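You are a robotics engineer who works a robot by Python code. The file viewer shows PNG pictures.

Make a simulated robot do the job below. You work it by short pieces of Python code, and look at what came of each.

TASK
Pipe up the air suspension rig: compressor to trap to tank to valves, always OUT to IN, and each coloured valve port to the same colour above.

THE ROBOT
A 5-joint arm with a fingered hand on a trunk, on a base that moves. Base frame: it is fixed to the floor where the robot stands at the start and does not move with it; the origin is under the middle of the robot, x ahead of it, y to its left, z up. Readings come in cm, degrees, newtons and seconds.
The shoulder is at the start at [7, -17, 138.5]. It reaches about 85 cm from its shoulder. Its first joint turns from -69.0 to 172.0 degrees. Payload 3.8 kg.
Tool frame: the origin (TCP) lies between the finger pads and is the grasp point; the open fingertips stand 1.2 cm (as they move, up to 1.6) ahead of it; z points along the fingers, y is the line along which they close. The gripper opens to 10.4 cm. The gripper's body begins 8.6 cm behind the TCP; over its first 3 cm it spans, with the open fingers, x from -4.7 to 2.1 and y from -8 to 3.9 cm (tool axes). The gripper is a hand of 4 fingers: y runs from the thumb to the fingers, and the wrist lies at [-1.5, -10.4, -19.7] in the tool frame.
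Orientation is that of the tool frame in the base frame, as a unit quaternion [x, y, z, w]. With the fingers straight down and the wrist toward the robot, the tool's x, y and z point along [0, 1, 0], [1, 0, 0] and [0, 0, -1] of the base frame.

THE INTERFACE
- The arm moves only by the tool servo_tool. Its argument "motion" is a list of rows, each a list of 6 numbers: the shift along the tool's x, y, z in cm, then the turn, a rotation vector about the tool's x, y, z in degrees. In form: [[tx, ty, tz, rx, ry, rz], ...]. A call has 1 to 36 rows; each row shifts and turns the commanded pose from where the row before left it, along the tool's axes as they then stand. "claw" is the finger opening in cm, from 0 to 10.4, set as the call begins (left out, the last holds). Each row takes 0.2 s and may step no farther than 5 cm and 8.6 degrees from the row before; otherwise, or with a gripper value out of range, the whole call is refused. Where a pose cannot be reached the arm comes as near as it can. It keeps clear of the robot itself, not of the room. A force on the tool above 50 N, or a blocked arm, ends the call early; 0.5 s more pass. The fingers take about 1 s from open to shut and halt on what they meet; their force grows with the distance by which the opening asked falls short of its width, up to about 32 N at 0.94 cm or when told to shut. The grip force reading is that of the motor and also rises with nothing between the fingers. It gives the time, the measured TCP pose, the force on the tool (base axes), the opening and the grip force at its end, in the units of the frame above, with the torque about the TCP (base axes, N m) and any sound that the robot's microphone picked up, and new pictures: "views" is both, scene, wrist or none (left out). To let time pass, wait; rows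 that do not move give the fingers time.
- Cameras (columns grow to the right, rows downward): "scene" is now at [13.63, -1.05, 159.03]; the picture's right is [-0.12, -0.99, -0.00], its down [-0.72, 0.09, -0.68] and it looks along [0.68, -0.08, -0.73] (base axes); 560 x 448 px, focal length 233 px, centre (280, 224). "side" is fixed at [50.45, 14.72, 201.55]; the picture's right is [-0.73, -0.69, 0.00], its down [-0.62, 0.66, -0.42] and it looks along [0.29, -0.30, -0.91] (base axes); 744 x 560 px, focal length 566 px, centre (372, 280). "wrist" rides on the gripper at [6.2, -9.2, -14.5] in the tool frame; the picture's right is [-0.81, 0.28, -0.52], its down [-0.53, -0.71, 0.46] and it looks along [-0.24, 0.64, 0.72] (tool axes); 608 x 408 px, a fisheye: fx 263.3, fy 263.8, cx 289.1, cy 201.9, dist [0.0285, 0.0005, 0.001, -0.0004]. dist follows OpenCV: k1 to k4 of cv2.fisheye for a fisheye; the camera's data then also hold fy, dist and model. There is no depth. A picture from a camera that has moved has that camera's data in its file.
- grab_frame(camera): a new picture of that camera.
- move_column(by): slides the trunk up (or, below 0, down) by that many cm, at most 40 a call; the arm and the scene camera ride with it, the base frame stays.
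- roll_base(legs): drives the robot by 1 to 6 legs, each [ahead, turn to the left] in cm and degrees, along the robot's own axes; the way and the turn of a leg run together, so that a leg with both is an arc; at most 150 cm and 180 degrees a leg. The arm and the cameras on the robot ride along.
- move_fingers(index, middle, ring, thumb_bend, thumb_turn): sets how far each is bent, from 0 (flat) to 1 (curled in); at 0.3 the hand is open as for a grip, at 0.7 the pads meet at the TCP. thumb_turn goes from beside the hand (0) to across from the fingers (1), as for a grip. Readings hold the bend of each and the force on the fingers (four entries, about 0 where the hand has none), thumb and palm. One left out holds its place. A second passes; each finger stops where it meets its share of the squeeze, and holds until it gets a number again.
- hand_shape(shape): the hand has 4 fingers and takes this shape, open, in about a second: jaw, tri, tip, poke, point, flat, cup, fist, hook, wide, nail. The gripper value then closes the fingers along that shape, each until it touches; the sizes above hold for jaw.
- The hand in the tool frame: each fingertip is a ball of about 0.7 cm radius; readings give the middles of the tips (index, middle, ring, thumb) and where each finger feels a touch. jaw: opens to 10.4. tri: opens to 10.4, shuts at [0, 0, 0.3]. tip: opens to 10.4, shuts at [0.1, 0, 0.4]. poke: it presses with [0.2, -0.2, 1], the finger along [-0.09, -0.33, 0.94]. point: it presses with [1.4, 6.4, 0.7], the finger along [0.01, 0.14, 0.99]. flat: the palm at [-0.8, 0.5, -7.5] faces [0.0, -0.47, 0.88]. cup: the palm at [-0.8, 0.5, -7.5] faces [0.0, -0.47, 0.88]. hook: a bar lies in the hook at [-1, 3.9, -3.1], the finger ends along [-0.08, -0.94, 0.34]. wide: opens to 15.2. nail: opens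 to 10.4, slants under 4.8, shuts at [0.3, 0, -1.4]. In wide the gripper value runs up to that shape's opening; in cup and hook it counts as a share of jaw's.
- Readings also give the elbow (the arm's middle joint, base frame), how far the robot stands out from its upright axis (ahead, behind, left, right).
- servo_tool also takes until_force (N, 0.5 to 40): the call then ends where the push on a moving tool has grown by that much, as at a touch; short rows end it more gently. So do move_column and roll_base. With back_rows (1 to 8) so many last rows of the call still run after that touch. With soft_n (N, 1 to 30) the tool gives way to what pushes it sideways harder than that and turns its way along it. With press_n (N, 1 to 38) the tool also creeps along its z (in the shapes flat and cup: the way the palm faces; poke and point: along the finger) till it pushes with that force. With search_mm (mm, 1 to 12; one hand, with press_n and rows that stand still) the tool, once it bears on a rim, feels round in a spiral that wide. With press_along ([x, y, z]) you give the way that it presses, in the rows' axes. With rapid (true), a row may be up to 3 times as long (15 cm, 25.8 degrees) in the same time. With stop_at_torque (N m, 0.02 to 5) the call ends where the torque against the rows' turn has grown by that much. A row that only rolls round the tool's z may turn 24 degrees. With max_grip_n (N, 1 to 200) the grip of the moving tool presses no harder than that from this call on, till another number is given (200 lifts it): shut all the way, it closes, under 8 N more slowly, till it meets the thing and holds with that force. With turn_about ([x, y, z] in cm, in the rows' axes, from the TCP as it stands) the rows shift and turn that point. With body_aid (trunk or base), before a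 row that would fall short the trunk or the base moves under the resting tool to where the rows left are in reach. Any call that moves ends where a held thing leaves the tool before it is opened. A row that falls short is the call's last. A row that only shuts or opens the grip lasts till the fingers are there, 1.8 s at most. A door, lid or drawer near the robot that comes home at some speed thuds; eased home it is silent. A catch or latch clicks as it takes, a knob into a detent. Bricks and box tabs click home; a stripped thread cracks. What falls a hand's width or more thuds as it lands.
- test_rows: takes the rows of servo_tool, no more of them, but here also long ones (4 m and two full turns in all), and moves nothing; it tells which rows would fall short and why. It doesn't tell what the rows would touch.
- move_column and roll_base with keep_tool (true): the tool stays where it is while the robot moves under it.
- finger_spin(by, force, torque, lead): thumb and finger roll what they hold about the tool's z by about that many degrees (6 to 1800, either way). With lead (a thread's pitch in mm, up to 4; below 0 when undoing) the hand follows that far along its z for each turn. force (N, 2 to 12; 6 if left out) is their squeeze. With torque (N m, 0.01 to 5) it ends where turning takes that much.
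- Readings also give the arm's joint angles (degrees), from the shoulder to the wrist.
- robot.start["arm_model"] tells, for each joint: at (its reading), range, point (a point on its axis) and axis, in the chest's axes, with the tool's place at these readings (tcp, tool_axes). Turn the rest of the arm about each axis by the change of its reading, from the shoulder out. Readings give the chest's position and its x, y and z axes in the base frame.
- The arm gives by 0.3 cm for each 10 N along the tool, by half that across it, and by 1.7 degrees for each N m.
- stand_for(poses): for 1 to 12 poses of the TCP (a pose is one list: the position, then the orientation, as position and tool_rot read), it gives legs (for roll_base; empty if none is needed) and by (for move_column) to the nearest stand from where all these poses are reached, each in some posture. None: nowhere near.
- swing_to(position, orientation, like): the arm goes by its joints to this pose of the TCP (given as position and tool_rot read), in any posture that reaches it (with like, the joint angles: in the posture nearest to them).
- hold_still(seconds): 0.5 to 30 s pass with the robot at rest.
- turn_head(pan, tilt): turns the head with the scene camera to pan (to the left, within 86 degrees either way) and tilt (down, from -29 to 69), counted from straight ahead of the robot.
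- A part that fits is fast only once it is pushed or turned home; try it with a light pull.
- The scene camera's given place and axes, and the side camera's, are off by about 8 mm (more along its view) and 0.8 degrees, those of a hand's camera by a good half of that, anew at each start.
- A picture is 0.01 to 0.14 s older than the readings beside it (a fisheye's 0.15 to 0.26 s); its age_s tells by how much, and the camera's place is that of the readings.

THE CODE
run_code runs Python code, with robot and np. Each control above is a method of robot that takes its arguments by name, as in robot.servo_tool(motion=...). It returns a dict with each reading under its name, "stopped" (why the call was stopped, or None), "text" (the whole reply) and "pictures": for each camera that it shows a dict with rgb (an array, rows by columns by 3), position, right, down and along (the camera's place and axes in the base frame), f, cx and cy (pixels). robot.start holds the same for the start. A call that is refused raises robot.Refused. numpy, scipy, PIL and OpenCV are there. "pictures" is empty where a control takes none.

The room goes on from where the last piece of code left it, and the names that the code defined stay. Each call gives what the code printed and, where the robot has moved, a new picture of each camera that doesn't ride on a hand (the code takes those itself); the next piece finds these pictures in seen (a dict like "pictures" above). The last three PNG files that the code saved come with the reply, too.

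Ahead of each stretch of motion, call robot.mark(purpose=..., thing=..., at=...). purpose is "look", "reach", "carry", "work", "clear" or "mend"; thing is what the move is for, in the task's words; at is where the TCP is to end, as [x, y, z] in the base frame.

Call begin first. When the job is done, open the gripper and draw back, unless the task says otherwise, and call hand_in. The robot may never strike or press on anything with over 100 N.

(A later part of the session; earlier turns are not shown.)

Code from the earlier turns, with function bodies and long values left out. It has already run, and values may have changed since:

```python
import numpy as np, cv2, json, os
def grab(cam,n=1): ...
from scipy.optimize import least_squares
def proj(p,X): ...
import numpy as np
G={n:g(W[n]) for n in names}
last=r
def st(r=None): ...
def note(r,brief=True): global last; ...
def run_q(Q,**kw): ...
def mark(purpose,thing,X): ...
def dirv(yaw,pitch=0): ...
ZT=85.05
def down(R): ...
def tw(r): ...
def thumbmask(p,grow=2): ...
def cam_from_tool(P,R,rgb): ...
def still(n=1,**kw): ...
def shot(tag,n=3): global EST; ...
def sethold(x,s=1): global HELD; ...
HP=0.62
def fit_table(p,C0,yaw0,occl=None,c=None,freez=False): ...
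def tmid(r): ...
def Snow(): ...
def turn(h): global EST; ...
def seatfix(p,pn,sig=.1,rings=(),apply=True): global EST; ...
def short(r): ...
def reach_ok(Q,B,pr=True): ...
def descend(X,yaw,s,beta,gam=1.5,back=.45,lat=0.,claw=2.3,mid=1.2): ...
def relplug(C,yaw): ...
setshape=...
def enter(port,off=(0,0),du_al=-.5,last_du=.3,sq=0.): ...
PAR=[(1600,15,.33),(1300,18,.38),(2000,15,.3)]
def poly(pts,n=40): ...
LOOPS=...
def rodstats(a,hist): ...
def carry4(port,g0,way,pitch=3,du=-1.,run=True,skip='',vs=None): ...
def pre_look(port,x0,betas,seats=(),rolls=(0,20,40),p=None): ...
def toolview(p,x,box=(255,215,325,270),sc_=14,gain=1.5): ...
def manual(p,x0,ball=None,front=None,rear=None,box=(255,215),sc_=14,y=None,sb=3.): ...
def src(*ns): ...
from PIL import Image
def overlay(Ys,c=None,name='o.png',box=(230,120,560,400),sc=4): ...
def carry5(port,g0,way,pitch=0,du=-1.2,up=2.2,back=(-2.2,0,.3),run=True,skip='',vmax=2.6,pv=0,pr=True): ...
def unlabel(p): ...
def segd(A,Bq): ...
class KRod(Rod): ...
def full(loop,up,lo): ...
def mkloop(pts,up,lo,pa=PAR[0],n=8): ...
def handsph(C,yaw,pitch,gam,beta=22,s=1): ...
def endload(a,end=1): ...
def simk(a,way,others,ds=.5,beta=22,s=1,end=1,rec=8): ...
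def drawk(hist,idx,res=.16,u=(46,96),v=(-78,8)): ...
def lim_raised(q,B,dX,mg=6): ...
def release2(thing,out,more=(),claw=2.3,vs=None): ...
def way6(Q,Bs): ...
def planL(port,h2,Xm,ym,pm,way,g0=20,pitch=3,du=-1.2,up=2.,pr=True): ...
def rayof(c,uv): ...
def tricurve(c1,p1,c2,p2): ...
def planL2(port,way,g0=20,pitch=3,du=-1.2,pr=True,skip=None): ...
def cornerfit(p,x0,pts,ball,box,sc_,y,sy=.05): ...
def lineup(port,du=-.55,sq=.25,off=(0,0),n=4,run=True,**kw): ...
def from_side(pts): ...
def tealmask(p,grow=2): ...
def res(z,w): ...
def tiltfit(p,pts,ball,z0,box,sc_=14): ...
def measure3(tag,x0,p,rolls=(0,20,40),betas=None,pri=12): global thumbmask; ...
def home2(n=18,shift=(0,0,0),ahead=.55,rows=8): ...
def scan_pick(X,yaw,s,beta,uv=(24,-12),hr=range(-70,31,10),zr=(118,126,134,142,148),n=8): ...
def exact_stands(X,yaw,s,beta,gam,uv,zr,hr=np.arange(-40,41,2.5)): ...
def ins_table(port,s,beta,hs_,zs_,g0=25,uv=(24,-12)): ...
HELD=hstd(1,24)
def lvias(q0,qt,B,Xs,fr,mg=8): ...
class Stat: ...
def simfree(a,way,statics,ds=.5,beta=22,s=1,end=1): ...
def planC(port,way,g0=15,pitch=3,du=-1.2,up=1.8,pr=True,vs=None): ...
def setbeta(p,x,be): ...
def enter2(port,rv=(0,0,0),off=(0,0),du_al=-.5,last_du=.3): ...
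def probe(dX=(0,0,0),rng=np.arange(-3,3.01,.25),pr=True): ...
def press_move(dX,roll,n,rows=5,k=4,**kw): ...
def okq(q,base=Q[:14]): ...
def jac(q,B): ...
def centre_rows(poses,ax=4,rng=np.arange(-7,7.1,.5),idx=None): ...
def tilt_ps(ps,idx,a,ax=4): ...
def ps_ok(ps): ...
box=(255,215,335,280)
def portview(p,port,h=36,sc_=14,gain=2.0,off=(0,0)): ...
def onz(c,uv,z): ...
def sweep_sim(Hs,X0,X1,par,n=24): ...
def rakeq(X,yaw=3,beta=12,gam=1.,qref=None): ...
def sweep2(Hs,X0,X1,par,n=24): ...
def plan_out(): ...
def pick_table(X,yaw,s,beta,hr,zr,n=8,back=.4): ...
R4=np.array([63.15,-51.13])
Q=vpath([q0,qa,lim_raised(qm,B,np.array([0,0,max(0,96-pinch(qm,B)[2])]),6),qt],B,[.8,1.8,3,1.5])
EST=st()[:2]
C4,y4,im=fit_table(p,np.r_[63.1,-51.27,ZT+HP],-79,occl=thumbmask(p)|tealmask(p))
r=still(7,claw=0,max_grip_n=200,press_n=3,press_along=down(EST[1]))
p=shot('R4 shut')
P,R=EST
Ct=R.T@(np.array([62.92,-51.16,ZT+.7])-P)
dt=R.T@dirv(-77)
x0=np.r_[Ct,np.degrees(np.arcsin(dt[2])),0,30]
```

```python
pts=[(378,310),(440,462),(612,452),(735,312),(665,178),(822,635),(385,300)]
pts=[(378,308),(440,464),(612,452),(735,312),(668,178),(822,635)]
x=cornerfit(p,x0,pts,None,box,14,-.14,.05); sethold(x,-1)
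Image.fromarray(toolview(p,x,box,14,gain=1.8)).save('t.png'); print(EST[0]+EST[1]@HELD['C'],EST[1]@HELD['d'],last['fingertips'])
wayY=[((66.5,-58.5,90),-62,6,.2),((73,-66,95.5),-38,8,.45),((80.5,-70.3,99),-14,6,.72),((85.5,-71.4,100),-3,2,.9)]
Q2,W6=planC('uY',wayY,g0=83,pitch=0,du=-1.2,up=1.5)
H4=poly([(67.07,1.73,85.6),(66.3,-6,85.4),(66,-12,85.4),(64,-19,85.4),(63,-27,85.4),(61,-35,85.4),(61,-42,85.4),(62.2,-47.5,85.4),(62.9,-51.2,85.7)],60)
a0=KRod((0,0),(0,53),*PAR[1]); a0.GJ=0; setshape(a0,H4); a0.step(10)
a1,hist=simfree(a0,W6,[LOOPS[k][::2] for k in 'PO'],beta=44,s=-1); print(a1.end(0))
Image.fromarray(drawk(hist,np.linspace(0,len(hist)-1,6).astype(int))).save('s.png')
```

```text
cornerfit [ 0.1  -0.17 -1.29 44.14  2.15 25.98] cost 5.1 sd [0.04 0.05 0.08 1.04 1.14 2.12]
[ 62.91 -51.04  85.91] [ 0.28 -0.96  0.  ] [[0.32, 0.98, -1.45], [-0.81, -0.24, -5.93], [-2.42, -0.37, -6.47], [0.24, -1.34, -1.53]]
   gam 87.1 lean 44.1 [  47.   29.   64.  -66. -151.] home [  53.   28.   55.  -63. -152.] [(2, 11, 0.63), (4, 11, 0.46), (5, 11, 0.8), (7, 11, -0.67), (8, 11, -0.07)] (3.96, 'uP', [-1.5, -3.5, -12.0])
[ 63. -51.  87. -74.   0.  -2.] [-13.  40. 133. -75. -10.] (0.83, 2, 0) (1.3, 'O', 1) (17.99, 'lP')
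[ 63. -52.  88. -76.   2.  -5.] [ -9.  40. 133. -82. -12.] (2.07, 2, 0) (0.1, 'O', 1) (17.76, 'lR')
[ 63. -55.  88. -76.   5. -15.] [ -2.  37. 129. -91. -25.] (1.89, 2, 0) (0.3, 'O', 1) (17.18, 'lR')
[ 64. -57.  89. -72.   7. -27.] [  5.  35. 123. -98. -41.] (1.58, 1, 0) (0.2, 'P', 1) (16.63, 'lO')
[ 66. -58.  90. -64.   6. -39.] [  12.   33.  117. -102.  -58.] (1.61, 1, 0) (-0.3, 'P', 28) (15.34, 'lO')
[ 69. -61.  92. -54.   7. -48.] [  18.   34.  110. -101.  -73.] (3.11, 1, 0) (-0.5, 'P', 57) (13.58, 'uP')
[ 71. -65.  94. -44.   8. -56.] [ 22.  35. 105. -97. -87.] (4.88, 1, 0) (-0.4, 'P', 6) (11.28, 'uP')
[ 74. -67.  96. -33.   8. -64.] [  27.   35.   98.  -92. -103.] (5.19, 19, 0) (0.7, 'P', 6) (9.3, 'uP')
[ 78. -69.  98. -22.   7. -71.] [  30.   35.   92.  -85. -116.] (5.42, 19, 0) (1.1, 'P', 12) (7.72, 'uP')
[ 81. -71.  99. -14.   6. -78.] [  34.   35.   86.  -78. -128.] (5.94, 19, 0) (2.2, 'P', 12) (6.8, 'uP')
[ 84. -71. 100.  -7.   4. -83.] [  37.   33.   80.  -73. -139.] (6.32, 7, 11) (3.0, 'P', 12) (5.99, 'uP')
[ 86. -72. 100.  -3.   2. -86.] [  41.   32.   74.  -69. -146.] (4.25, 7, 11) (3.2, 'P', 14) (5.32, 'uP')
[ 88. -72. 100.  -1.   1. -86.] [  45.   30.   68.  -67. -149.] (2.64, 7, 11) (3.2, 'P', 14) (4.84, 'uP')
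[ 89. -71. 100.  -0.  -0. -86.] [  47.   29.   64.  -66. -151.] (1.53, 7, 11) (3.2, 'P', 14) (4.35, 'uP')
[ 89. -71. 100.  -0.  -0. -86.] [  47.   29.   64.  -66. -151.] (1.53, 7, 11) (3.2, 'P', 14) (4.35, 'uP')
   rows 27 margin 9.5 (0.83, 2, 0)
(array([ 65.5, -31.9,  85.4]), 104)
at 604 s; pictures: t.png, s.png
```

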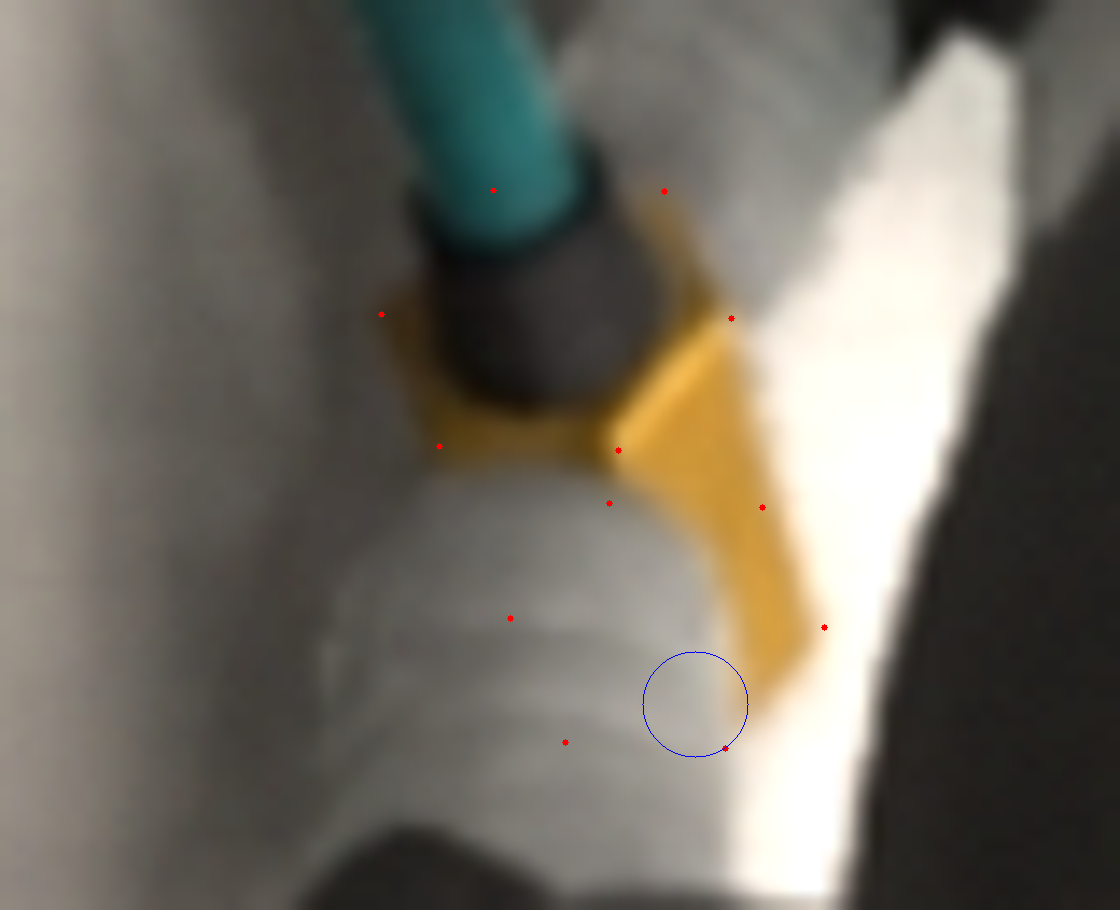

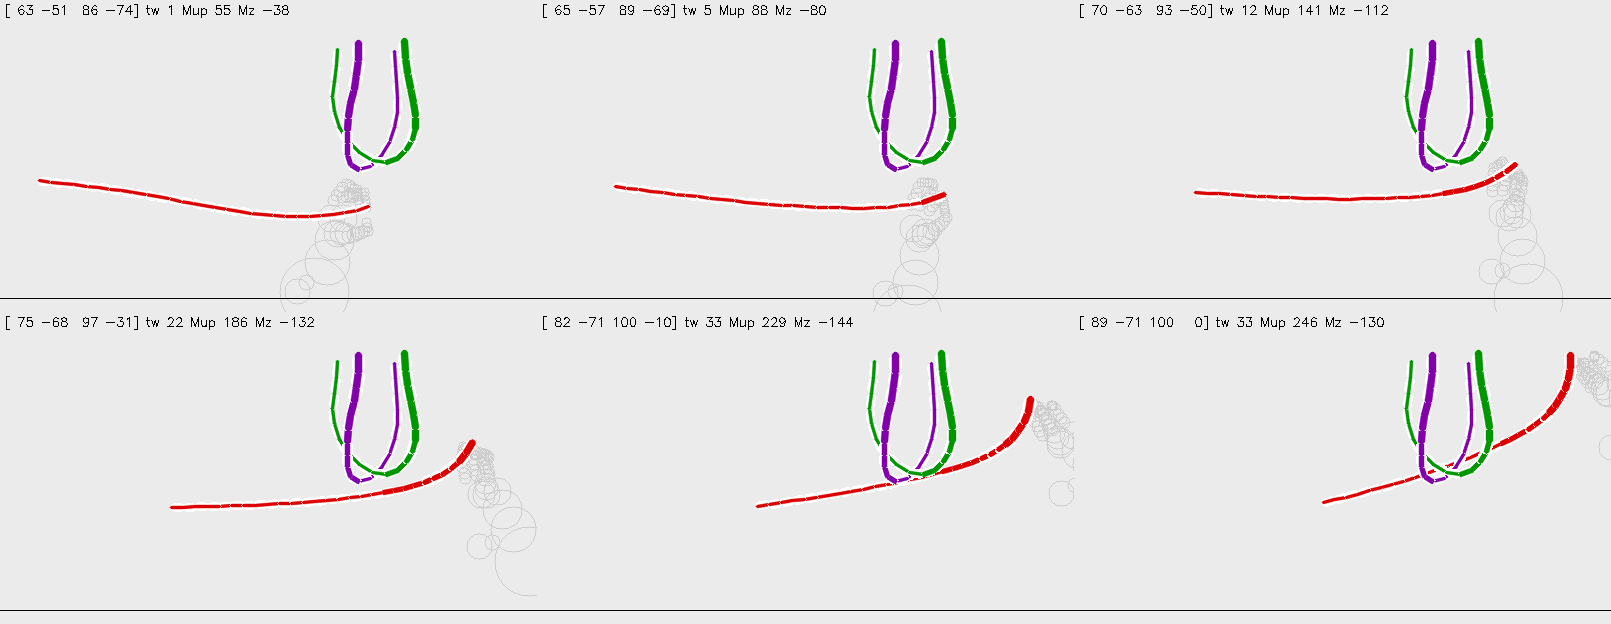

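```python
outs=[]
for wayY in ([((61.5,-59,89),-85,5,.12),((63.5,-69,92),-66,8,.3),((70,-75,96),-36,10,.52),((79,-74.5,99),-5,7,.75),((85.3,-72.2,100),2,2,.9)],
             [((60,-58,89),-92,5,.12),((60,-68,92),-78,8,.28),((66,-76,96),-45,10,.5),((77,-76.5,99),-5,7,.74),((85,-72.6,100),5,2,.9)]):
    Q2,W6=planC('uY',wayY,g0=83,pitch=0,du=-1.2,up=1.2,pr=True)
    for par in PAR[:2]:
        a0=KRod((0,0),(0,53),*par); a0.GJ=0; setshape(a0,H4); a0.step(10)
        a1,hist=simfree(a0,W6,[LOOPS[k][::2] for k in 'PO'],beta=44,s=-1); print(a1.end(0), a1.X[::3].round(0).tolist())
        outs+= [hist[int(len(hist)*f)-1] for f in (.55,.8,1)]
Image.fromarray(drawk(outs,range(len(outs)),v=(-82,-2))).save('s.png')
```

```text
gam 87.1 lean 44.1 [  47.   29.   64.  -66. -151.] home [  53.   28.   55.  -63. -152.] [(2, 11, 0.63), (4, 11, 0.46), (5, 11, 0.8), (7, 11, -0.67), (8, 11, -0.07)] (3.96, 'uP', [-1.5, -3.5, -12.0])
[ 63. -51.  87. -74.   0.  -2.] [-13.  40. 133. -76. -10.] (0.83, 2, 0) (1.2, 'O', 1) (17.96, 'lP')
[ 62. -53.  88. -76.   2.  -3.] [-13.  43. 134. -78.  -7.] (1.79, 2, 0) (0.8, 'O', 1) (18.3, 'lR')
[ 62. -56.  89. -80.   4.  -3.] [-13.  50. 132. -79.  -0.] (2.78, 2, 0) (2.4, 'P', 1) (18.69, 'lO')
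[ 61. -60.  89. -87.   6.  -5.] [-14.  55. 128. -82.   4.] (2.73, 2, 0) (3.9, 'P', 1) (19.45, 'lO')
[ 61. -64.  89. -88.  12. -16.] [ -6.  51. 121. -89. -11.] (2.29, 2, 0) (5.9, 'P', 0) (20.52, 'lO')
[ 61. -66.  90. -84.  14. -28.] [  2.  48. 115. -95. -28.] (2.25, 1, 0) (5.9, 'P', 13) (20.21, 'uP')
[ 62. -68.  91. -77.  13. -41.] [   9.   45.  109. -100.  -46.] (2.36, 1, 0) (5.6, 'P', 13) (18.79, 'uP')
[ 63. -69.  92. -68.   9. -53.] [  15.   43.  104. -103.  -63.] (2.6, 1, 0) (5.5, 'P', 12) (17.62, 'uP')
[ 65. -71.  93. -58.   7. -62.] [  18.   44.   99. -100.  -78.] (3.02, 1, 0) (5.9, 'P', 12) (17.0, 'uP')
[ 68. -74.  95. -45.   9. -67.] [ 19.  45.  96. -91. -91.] (4.55, 1, 0) (6.6, 'P', 14) (16.27, 'uP')
[ 71. -76.  97. -32.  10. -72.] [  21.   45.   93.  -82. -104.] (6.03, 1, 0) (6.9, 'P', 14) (15.45, 'uP')
[ 75. -76.  98. -19.  11. -76.] [  22.   44.   91.  -73. -116.] (7.24, 1, 0) (6.4, 'P', 14) (13.87, 'uP')
[ 78. -75.  99.  -8.   9. -79.] [  24.   42.   88.  -65. -129.] (7.91, 19, 0) (5.4, 'P', 14) (12.09, 'uP')
[ 81. -74.  99.  -2.   4. -82.] [  29.   39.   84.  -64. -141.] (6.73, 19, 0) (4.4, 'P', 14) (10.28, 'uP')
[ 84. -73. 100.   1.   2. -83.] [  33.   36.   80.  -63. -147.] (6.31, 19, 0) (3.6, 'P', 14) (8.18, 'uP')
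[ 86. -72. 100.   2.   2. -84.] [  38.   33.   75.  -63. -149.] (4.54, 7, 11) (3.3, 'P', 14) (6.34, 'uP')
[ 88. -72. 100.   1.   1. -87.] [  43.   31.   69.  -65. -150.] (2.74, 7, 11) (3.2, 'P', 14) (5.1, 'uP')
[ 89. -71. 100.  -0.   0. -86.] [  47.   29.   64.  -66. -151.] (1.53, 7, 11) (3.2, 'P', 14) (4.35, 'uP')
[ 89. -71. 100.  -0.   0. -86.] [  47.   29.   64.  -66. -151.] (1.53, 7, 11) (3.2, 'P', 14) (4.35, 'uP')
   rows 35 margin 9.9 (0.83, 2, 0)
(array([ 61.8, -34.4,  85.4]), 106) [[62.0, -34.0, 85.0], [63.0, -40.0, 85.0], [65.0, -45.0, 85.0], [67.0, -51.0, 85.0], [70.0, -56.0, 86.0], [72.0, -61.0, 88.0], [75.0, -65.0, 91.0], [78.0, -68.0, 94.0], [82.0, -70.0, 98.0], [87.0, -71.0, 100.0]]
(array([ 62.8, -33.5,  85.4]), 105) [[63.0, -34.0, 85.0], [64.0, -39.0, 85.0], [66.0, -45.0, 85.0], [68.0, -50.0, 85.0], [70.0, -55.0, 86.0], [73.0, -60.0, 88.0], [76.0, -64.0, 90.0], [79.0, -68.0, 94.0], [82.0, -70.0, 98.0], [87.0, -71.0, 100.0]]
   gam 87.1 lean 44.1 [  47.   29.   64.  -66. -151.] home [  53.   28.   55.  -63. -152.] [(2, 11, 0.63), (4, 11, 0.46), (5, 11, 0.8), (7, 11, -0.67), (8, 11, -0.07)] (3.96, 'uP', [-1.5, -3.5, -12.0])
[ 63. -51.  87. -74.   0.  -2.] [-13.  40. 133. -75. -10.] (0.85, 2, 0) (1.3, 'O', 1) (17.97, 'lP')
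[ 62. -53.  88. -78.   2.  -5.] [-10.  41. 134. -83. -10.] (1.78, 2, 0) (0.8, 'O', 1) (18.35, 'lR')
[ 61. -56.  88. -85.   3. -11.] [ -7.  43. 132. -93. -10.] (1.91, 2, 0) (3.1, 'O', 1) (19.63, 'lO')
[ 60. -60.  90. -93.   6. -17.] [  -1.   45.  126. -101.  -12.] (2.97, 2, 0) (4.8, 'P', 28) (20.29, 'lO')
[ 60. -64.  91. -89.  12. -28.] [   3.   46.  119. -104.  -26.] (3.18, 1, 0) (6.3, 'P', 0) (20.72, 'uP')
[ 60. -67.  92. -81.  14. -41.] [   7.   47.  113. -105.  -41.] (3.02, 1, 0) (7.1, 'P', 13) (20.46, 'uP')
[ 61. -70.  93. -72.  13. -52.] [  11.   48.  107. -104.  -58.] (3.49, 1, 0) (8.2, 'P', 12) (19.87, 'uP')
[ 63. -73.  95. -59.  12. -61.] [ 14.  48. 101. -98. -74.] (4.54, 1, 0) (8.6, 'P', 14) (18.53, 'uP')
[ 66. -76.  96. -47.  10. -69.] [ 17.  49.  96. -91. -89.] (5.57, 1, 0) (9.0, 'P', 14) (17.83, 'uP')
[ 69. -77.  97. -33.  10. -75.] [  18.   49.   93.  -83. -102.] (6.39, 1, 0) (8.9, 'P', 14) (17.4, 'uP')
[ 73. -77.  98. -20.  10. -77.] [  19.   48.   91.  -72. -114.] (7.35, 1, 0) (8.2, 'P', 14) (16.19, 'uP')
[ 76. -77.  99.  -8.   9. -78.] [  20.   46.   89.  -63. -126.] (8.11, 1, 0) (7.4, 'P', 14) (14.77, 'uP')
[ 79. -76.  99.  -1.   3. -79.] [  24.   43.   85.  -60. -139.] (8.02, 1, 0) (6.3, 'P', 14) (13.17, 'uP')
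[ 82. -74.  99.   3.   1. -78.] [  28.   40.   82.  -59. -146.] (6.97, 19, 0) (4.9, 'P', 14) (10.93, 'uP')
[ 84. -73. 100.   5.   1. -79.] [  32.   37.   80.  -59. -150.] (6.31, 19, 0) (3.9, 'P', 14) (8.78, 'uP')
[ 86. -72. 100.   4.   3. -81.] [  36.   34.   76.  -59. -151.] (4.57, 7, 11) (3.3, 'P', 14) (6.76, 'uP')
[ 88. -72. 100.   2.   2. -86.] [  42.   31.   70.  -63. -151.] (2.72, 7, 11) (3.2, 'P', 14) (5.22, 'uP')
[ 89. -71. 100.  -0.  -0. -86.] [  47.   29.   64.  -66. -151.] (1.53, 7, 11) (3.2, 'P', 14) (4.35, 'uP')
[ 89. -71. 100.  -0.  -0. -86.] [  47.   29.   64.  -66. -151.] (1.53, 7, 11) (3.2, 'P', 14) (4.35, 'uP')
   rows 35 margin 9.9 (0.85, 2, 0)
(array([ 60.8, -35.5,  85.4]), 104) [[61.0, -36.0, 85.0], [62.0, -41.0, 85.0], [64.0, -47.0, 85.0], [66.0, -52.0, 85.0], [69.0, -57.0, 86.0], [72.0, -61.0, 88.0], [75.0, -65.0, 91.0], [78.0, -68.0, 94.0], [82.0, -70.0, 98.0], [87.0, -71.0, 100.0]]
(array([ 61.9, -34.6,  85.4]), 102) [[62.0, -35.0, 85.0], [63.0, -40.0, 85.0], [65.0, -46.0, 85.0], [67.0, -51.0, 85.0], [69.0, -56.0, 86.0], [72.0, -61.0, 88.0], [75.0, -65.0, 90.0], [78.0, -68.0, 94.0], [82.0, -70.0, 98.0], [87.0, -71.0, 100.0]]
at 604 s; pictures: s.png
```

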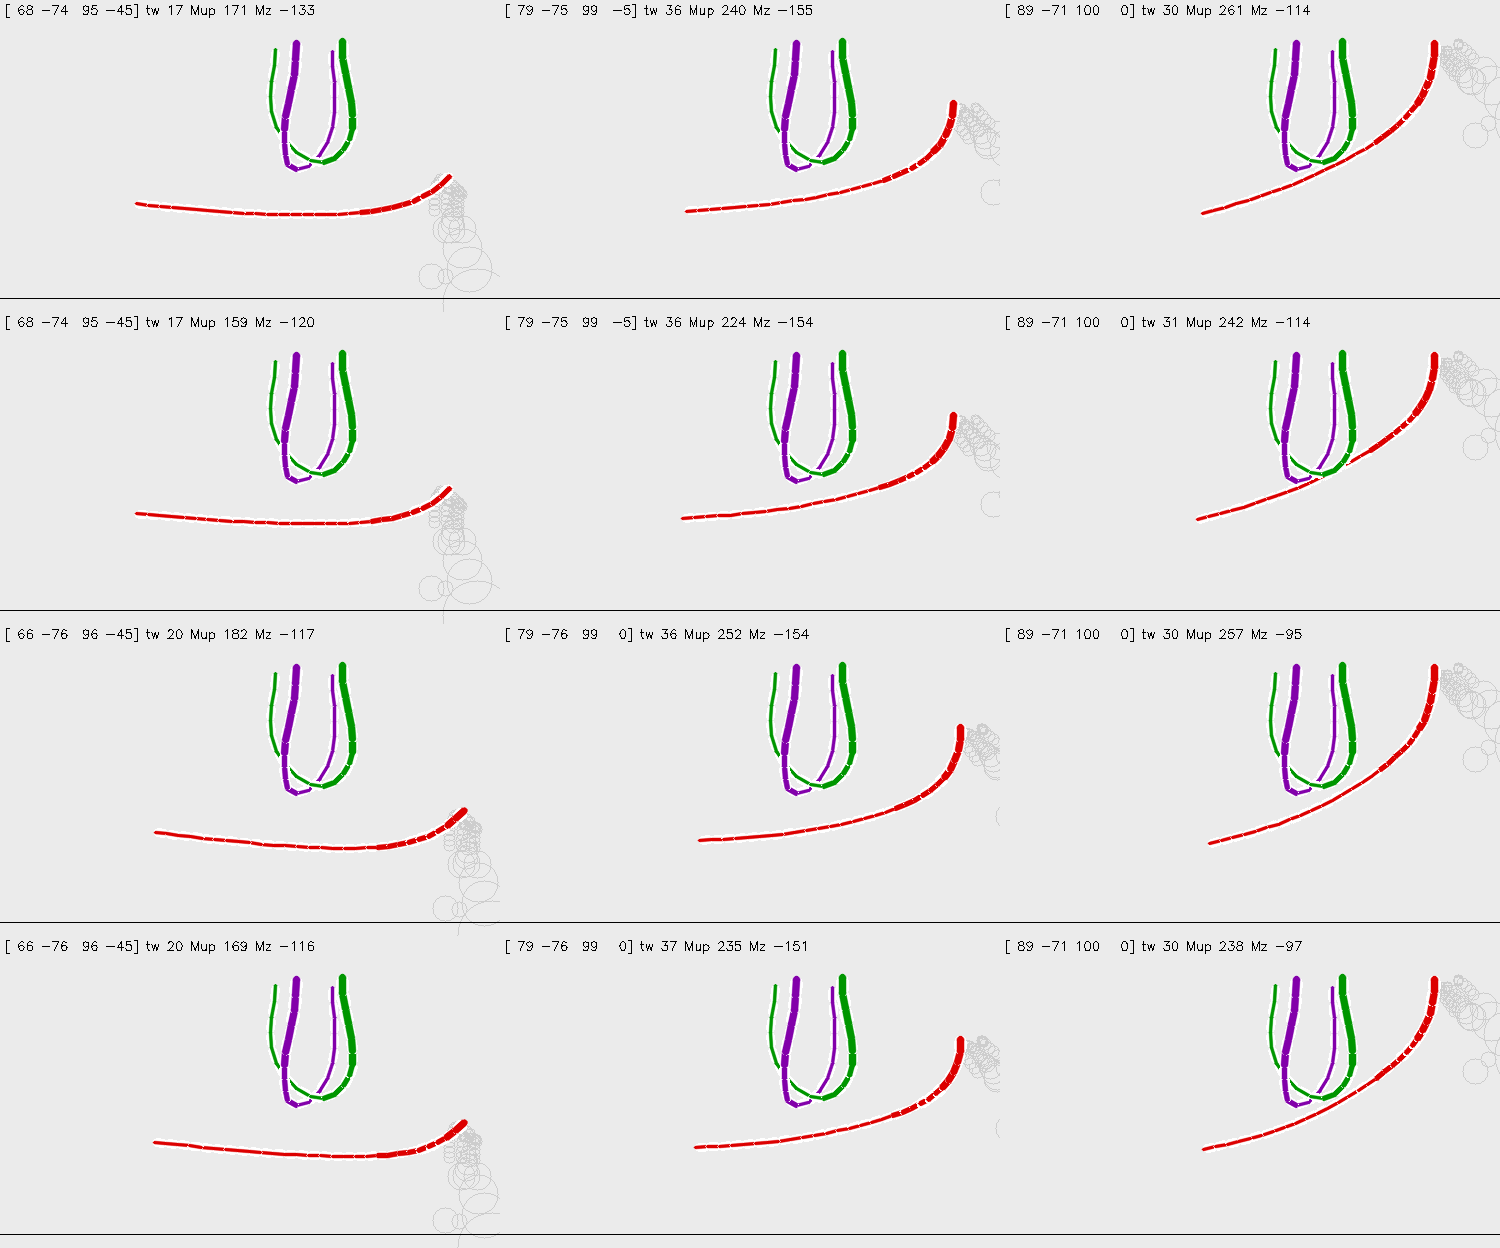

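```python
B=st()[3]; assert reach_ok(Q2,B)
mark('carry','hose plug to the upper yellow port',G['uY']+[-2.5,-1,0])
r=run_q(Q2+[Q2[-1]]); tw(r); print(short(r))
p=shot('uY front'); Image.fromarray(toolview(p,HELD['x'],box,14,gain=1.5)).save('t.png'); Image.fromarray(p['rgb']).resize((1216,816)).save('w.png')
```

```text
t=611.7 stop=None P=[ 89.91 -72.72  99.76] q=[  47.4   29.5   64.3  -65.8 -150.5] B=[ 24.02 -11.99  -4.99 119.33] F=[0.8 0.1 0. ] w=0.72 gf=13.6 {'touch': [[0.22, 0.54, -1.22], None, None, [0.1, -0.75, -1.16]], "joints allow a turn about the tool's z of": [0.0, 0.0]}
   err [-0.12 -0.42 -0.05] [ 0.11 -0.1  -0.3 ]
   touch w [array([ 88.92, -71.96,  99.22]), None, None, array([ 89.  , -71.99, 100.51])] balls [array([ 88.71, -71.84,  98.78]), array([ 88.54, -71.92, 101.  ])] ff [13.5, 0.1, 0.0, 0.0, 13.3, 0.0]
False
at 612 s; pictures: scene, side, t.png, w.png
```

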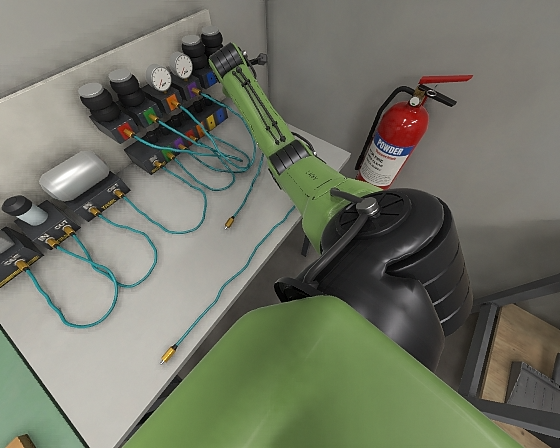

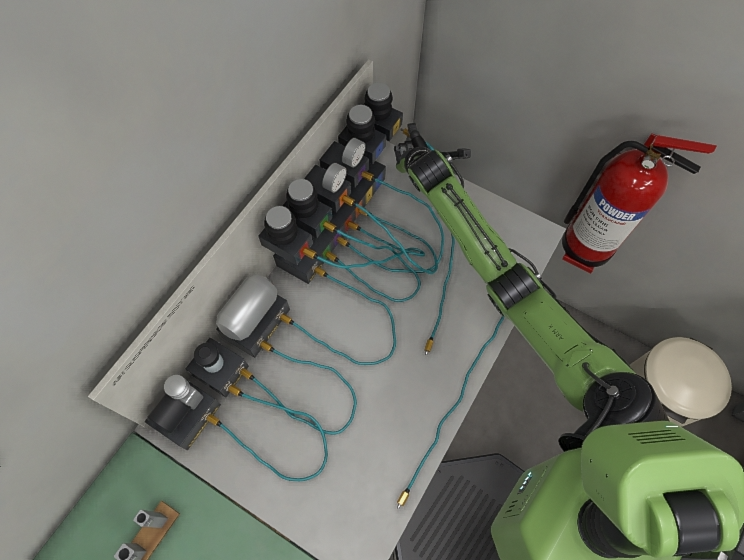

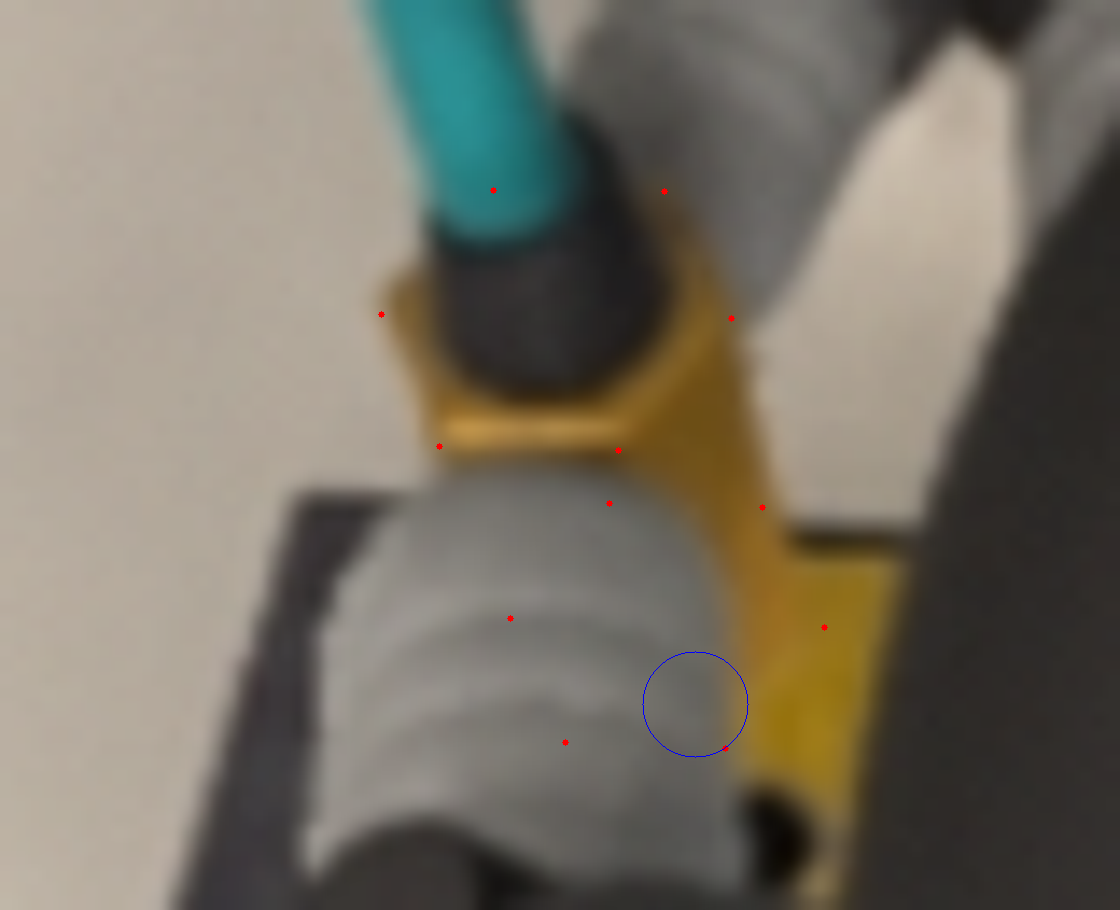

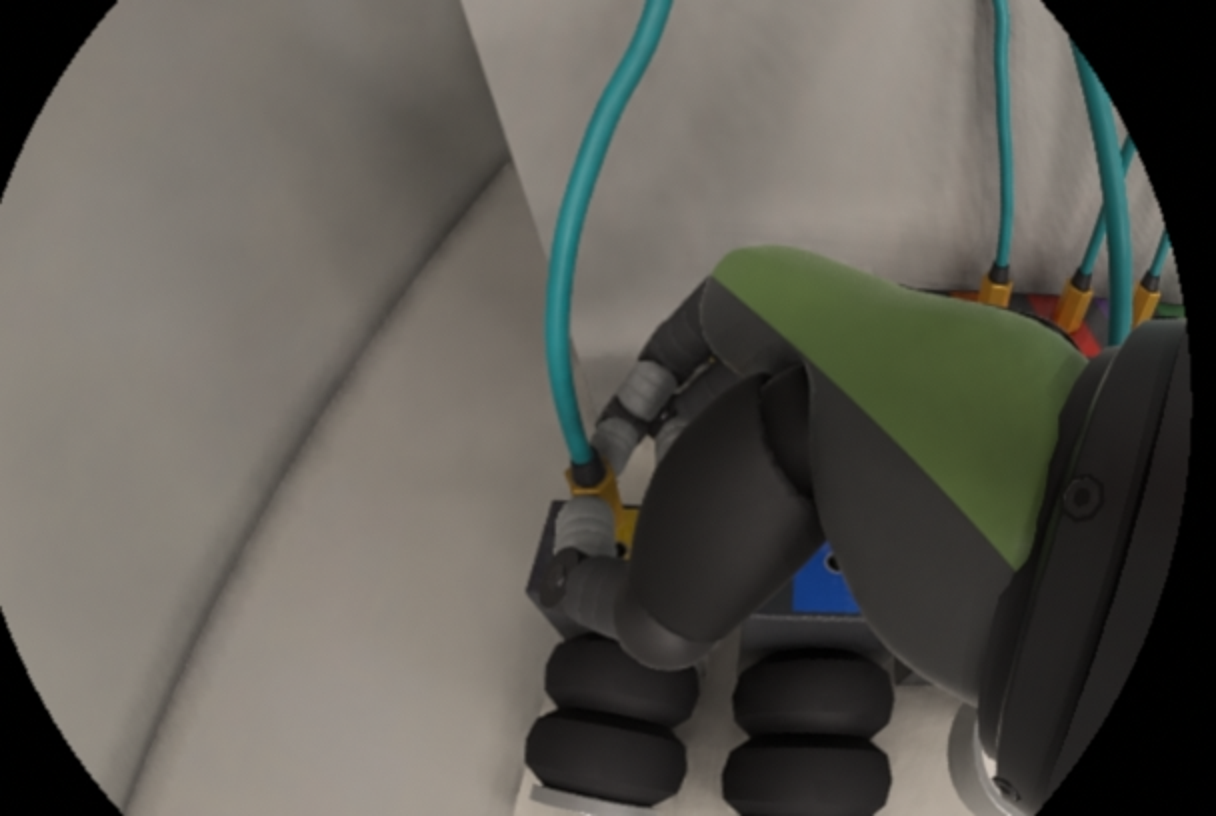

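```python
p2=grab('wrist',12); p2.pop('raw',None)
bx=(270,220,330,290)
I=p2['rgb'].astype(float); im1=np.array(Image.fromarray(np.clip(I*2,0,255).astype(np.uint8)).crop(bx).resize((840,980),Image.BICUBIC))
hue=(I[...,0]-I[...,1])/(I[...,0]+I[...,1]+1); im2=np.array(Image.fromarray(np.clip(hue*1100,0,255).astype(np.uint8)).crop(bx).resize((840,980),Image.BICUBIC))
c=cam_from_tool(*EST,None)
for a in np.linspace(0,6.283,24): cv2.circle(im1,tuple(int(v) for v in (proj(c,G['uY']+[0,.3*np.cos(a),.3*np.sin(a)])-bx[:2])*14),2,(0,255,255),-1)
Image.fromarray(np.hstack([im1,np.dstack([im2]*3)])).save('t.png')
im,o0=portview(p2,'uB',h=30); Image.fromarray(im).save('f.png')
ims=seatfix(unlabel(p),['lO','lR'],apply=False); Image.fromarray(np.hstack(ims)).save('w.png'); print(EST[0],st()[0],tmid(last))
```

```text
seat lO [ 0.4  -0.33  0.1 ] roll 0 cost 3.1
   seat lR [-0.09 -0.06 -0.11] roll 44 cost 0.66
   seatfix [0.06 0.04 0.08]
[ 89.95 -72.55  99.77] [ 89.91 -72.72  99.76] [ 0.16 -0.1  -1.19]
at 612 s; pictures: t.png, f.png, w.png
```

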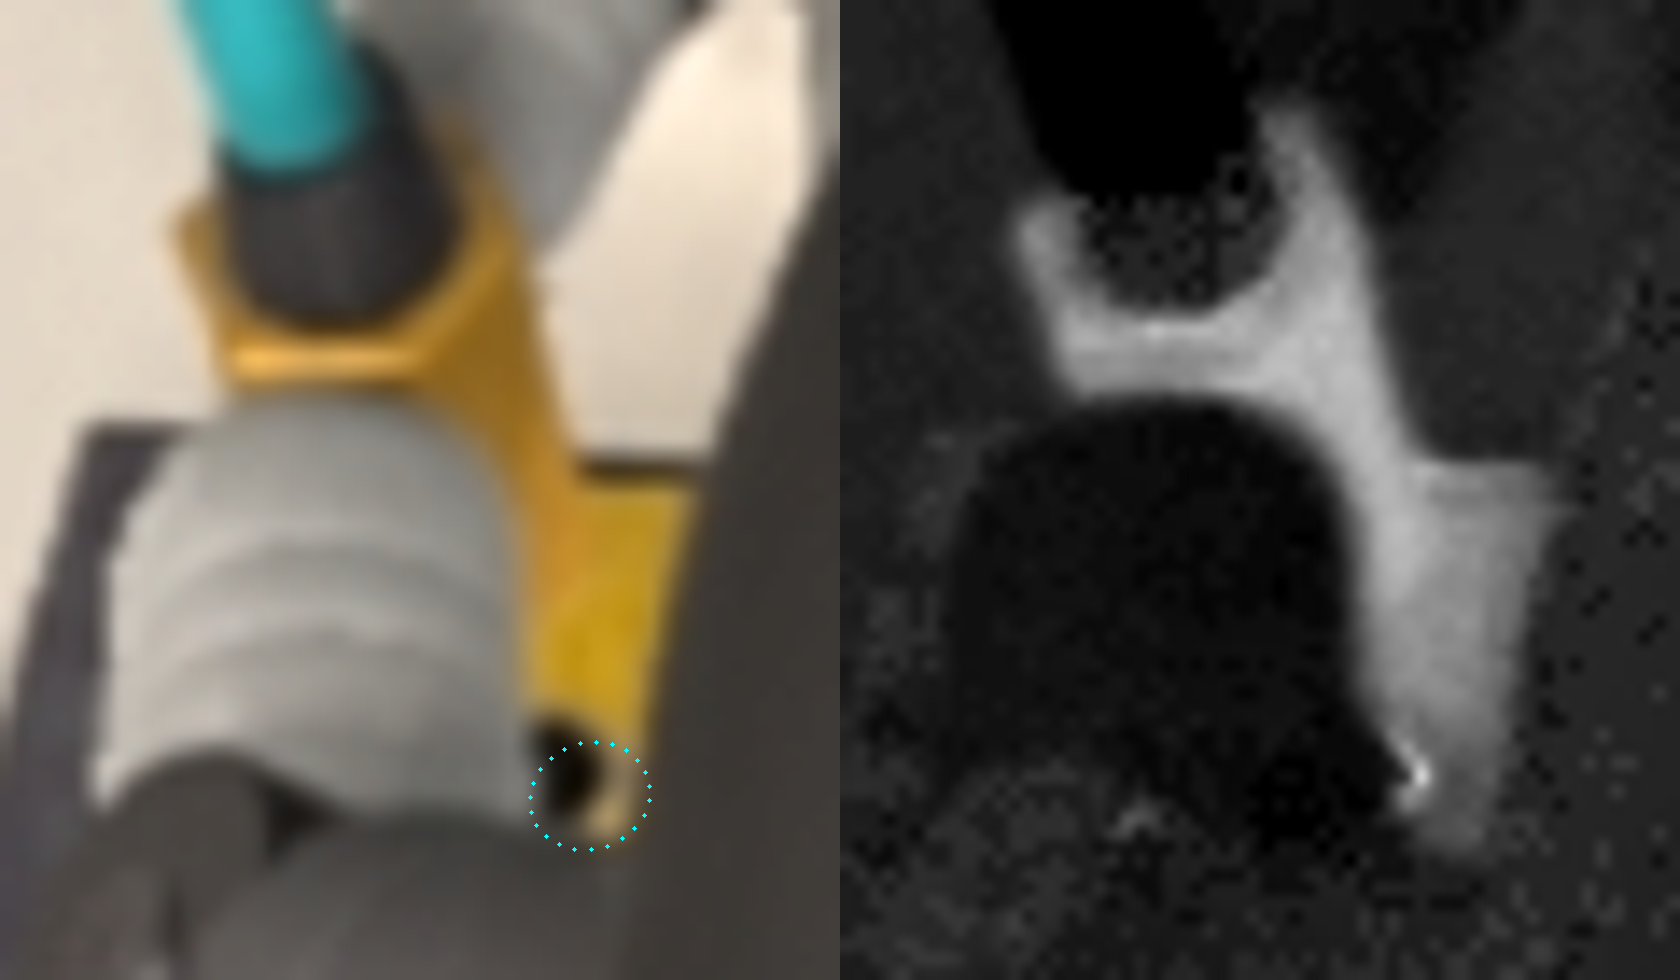

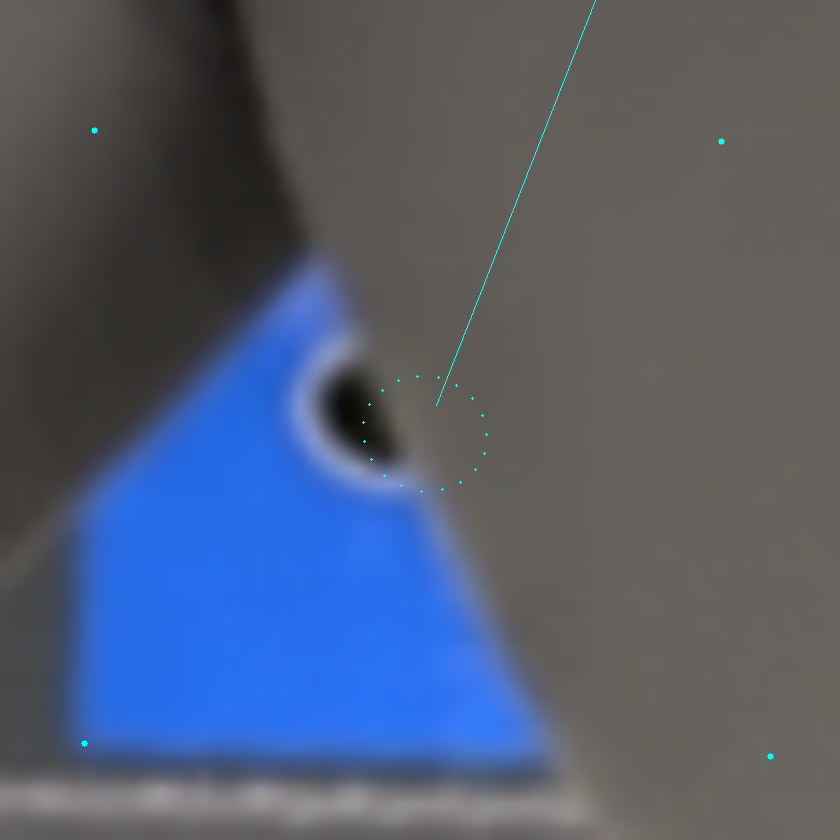

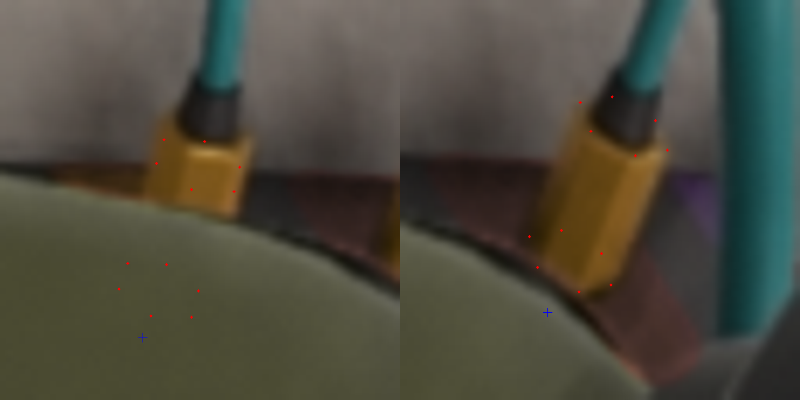

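```python
def obsfix(obs,sig=.15):
    global EST
    c=cam_from_tool(*EST,None); dl=least_squares(lambda dl:np.r_[dl/sig,np.concatenate([(proj(c,X-dl)-uv)/.4 for X,uv in obs])],np.zeros(3)).x; EST=(EST[0]+dl,EST[1]); print('   obsfix',dl)
obsfix([(G['uY'],np.array([545,770])/14+bx[:2]),(G['uB'],np.array([380,408])/14+o0)])
pts=[(168,225),(228,372),(415,368),(520,235),(455,108),(588,562)]
x=cornerfit(p,HELD['x'],pts,None,bx,14,-.15,.05); sethold(x,-1)
Image.fromarray(toolview(p2,x,bx,14,gain=2)).save('t.png'); print(Snow()-G['uY'],EST[1]@HELD['d'],last['fingertips'])
lineup('uY',sq=.8,run=False)
```

```text
obsfix [0.07 0.23 0.08]
   cornerfit [ 0.16 -0.17 -1.26 46.72  0.52 23.13] cost 1.6 sd [0.04 0.05 0.08 1.02 1.14 2.18]
[-1.48 -0.18  0.08] [ 1.   -0.05  0.03] [[0.32, 0.98, -1.45], [-0.92, -0.23, -5.96], [-2.42, -0.37, -6.47], [0.35, -1.25, -1.53]]
   end [-1.   0.  -0.1] dir [ 1.   -0.01  0.01] lean 46.0 gam 87.8 [(7, 11, 0.8)] (4.1, 'uP') | entered [(7, 11, 0.06), (8, 11, 0.59)] (3.95, 'uP')
at 612 s; pictures: t.png
```

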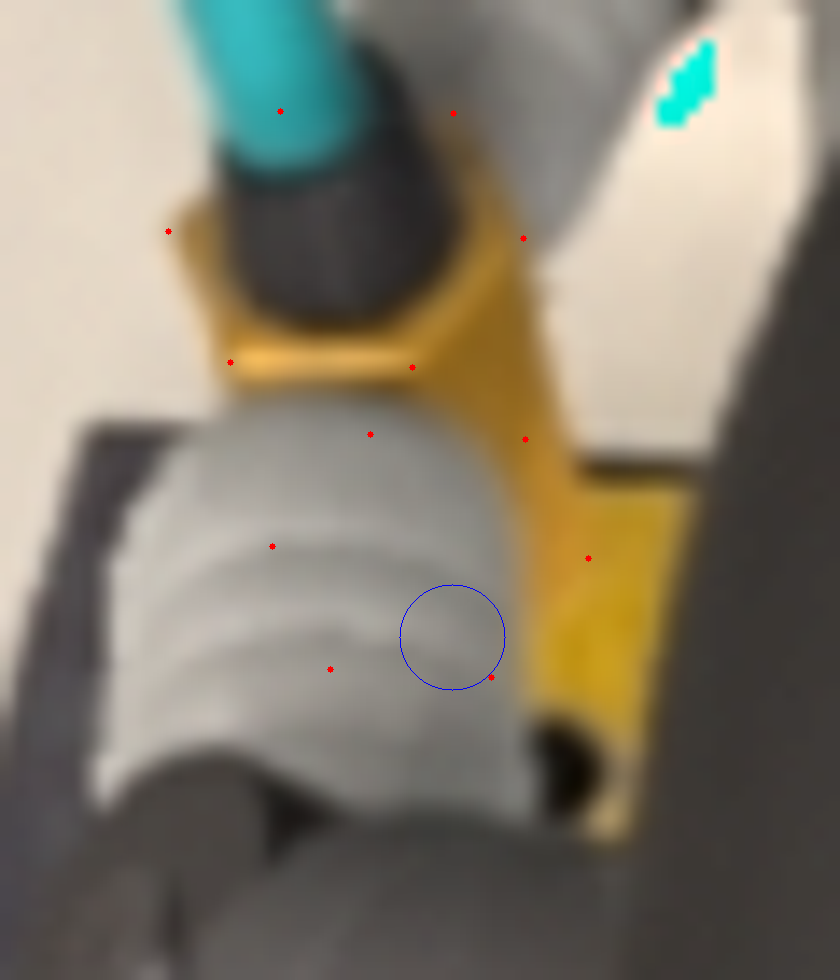

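```python
mark('work','hose plug into the upper yellow port',G['uY']+[-.3,-1,0])
r=enter('uY',sq=.5)
p=shot('uY in'); Image.fromarray(toolview(p,HELD['x'],bx,14,gain=1.8)).save('t.png'); im,o0=portview(p,'uB',h=30); Image.fromarray(im).save('f.png')
```

```text
clear [(7, 11, -0.04), (8, 11, 0.52)] (3.91, 'uP', [-1.5, -3.5, -12.0]) dir [ 1.   -0.02  0.01] [  51.   28.   59.  -64. -153.] body 45.3
t=613.3 stop=stopped in row 5: the force on the tool changed by as much as was asked; the commanded pose now lies on the row's line, as far along as the tool got P=[ 91.11 -72.46  99.67] q=[  49.7   28.7   60.9  -64.7 -152.9] B=[ 24.01 -11.95  -4.99 119.33] F=[-0.5  0.5  0.9] w=0.74 gf=14.5 {'touch': [[0.23, 0.62, -1.37], None, None, [0.12, -0.68, -1.09]], "joints allow a turn about the tool's z of": [0.0, 0.0], 'stopped in row 5': "the force on the tool changed by as much as was asked; the commanded pose now lies on the row's line, as far along as the tool got"}
   err [-0.62 -0.29 -0.1 ] [-0.83  0.16 -0.13]
   touch w [array([ 89.99, -71.63,  99.07]), None, None, array([ 90.24, -71.81, 100.37])] balls [array([ 89.88, -71.62,  98.7 ]), array([ 89.75, -71.7 , 100.93])] ff [13.2, 0.0, 0.0, 0.0, 13.9, 0.1]
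   S-port [-0.4  -0.29 -0.12]
at 613 s; pictures: scene, side, t.png, f.png
```

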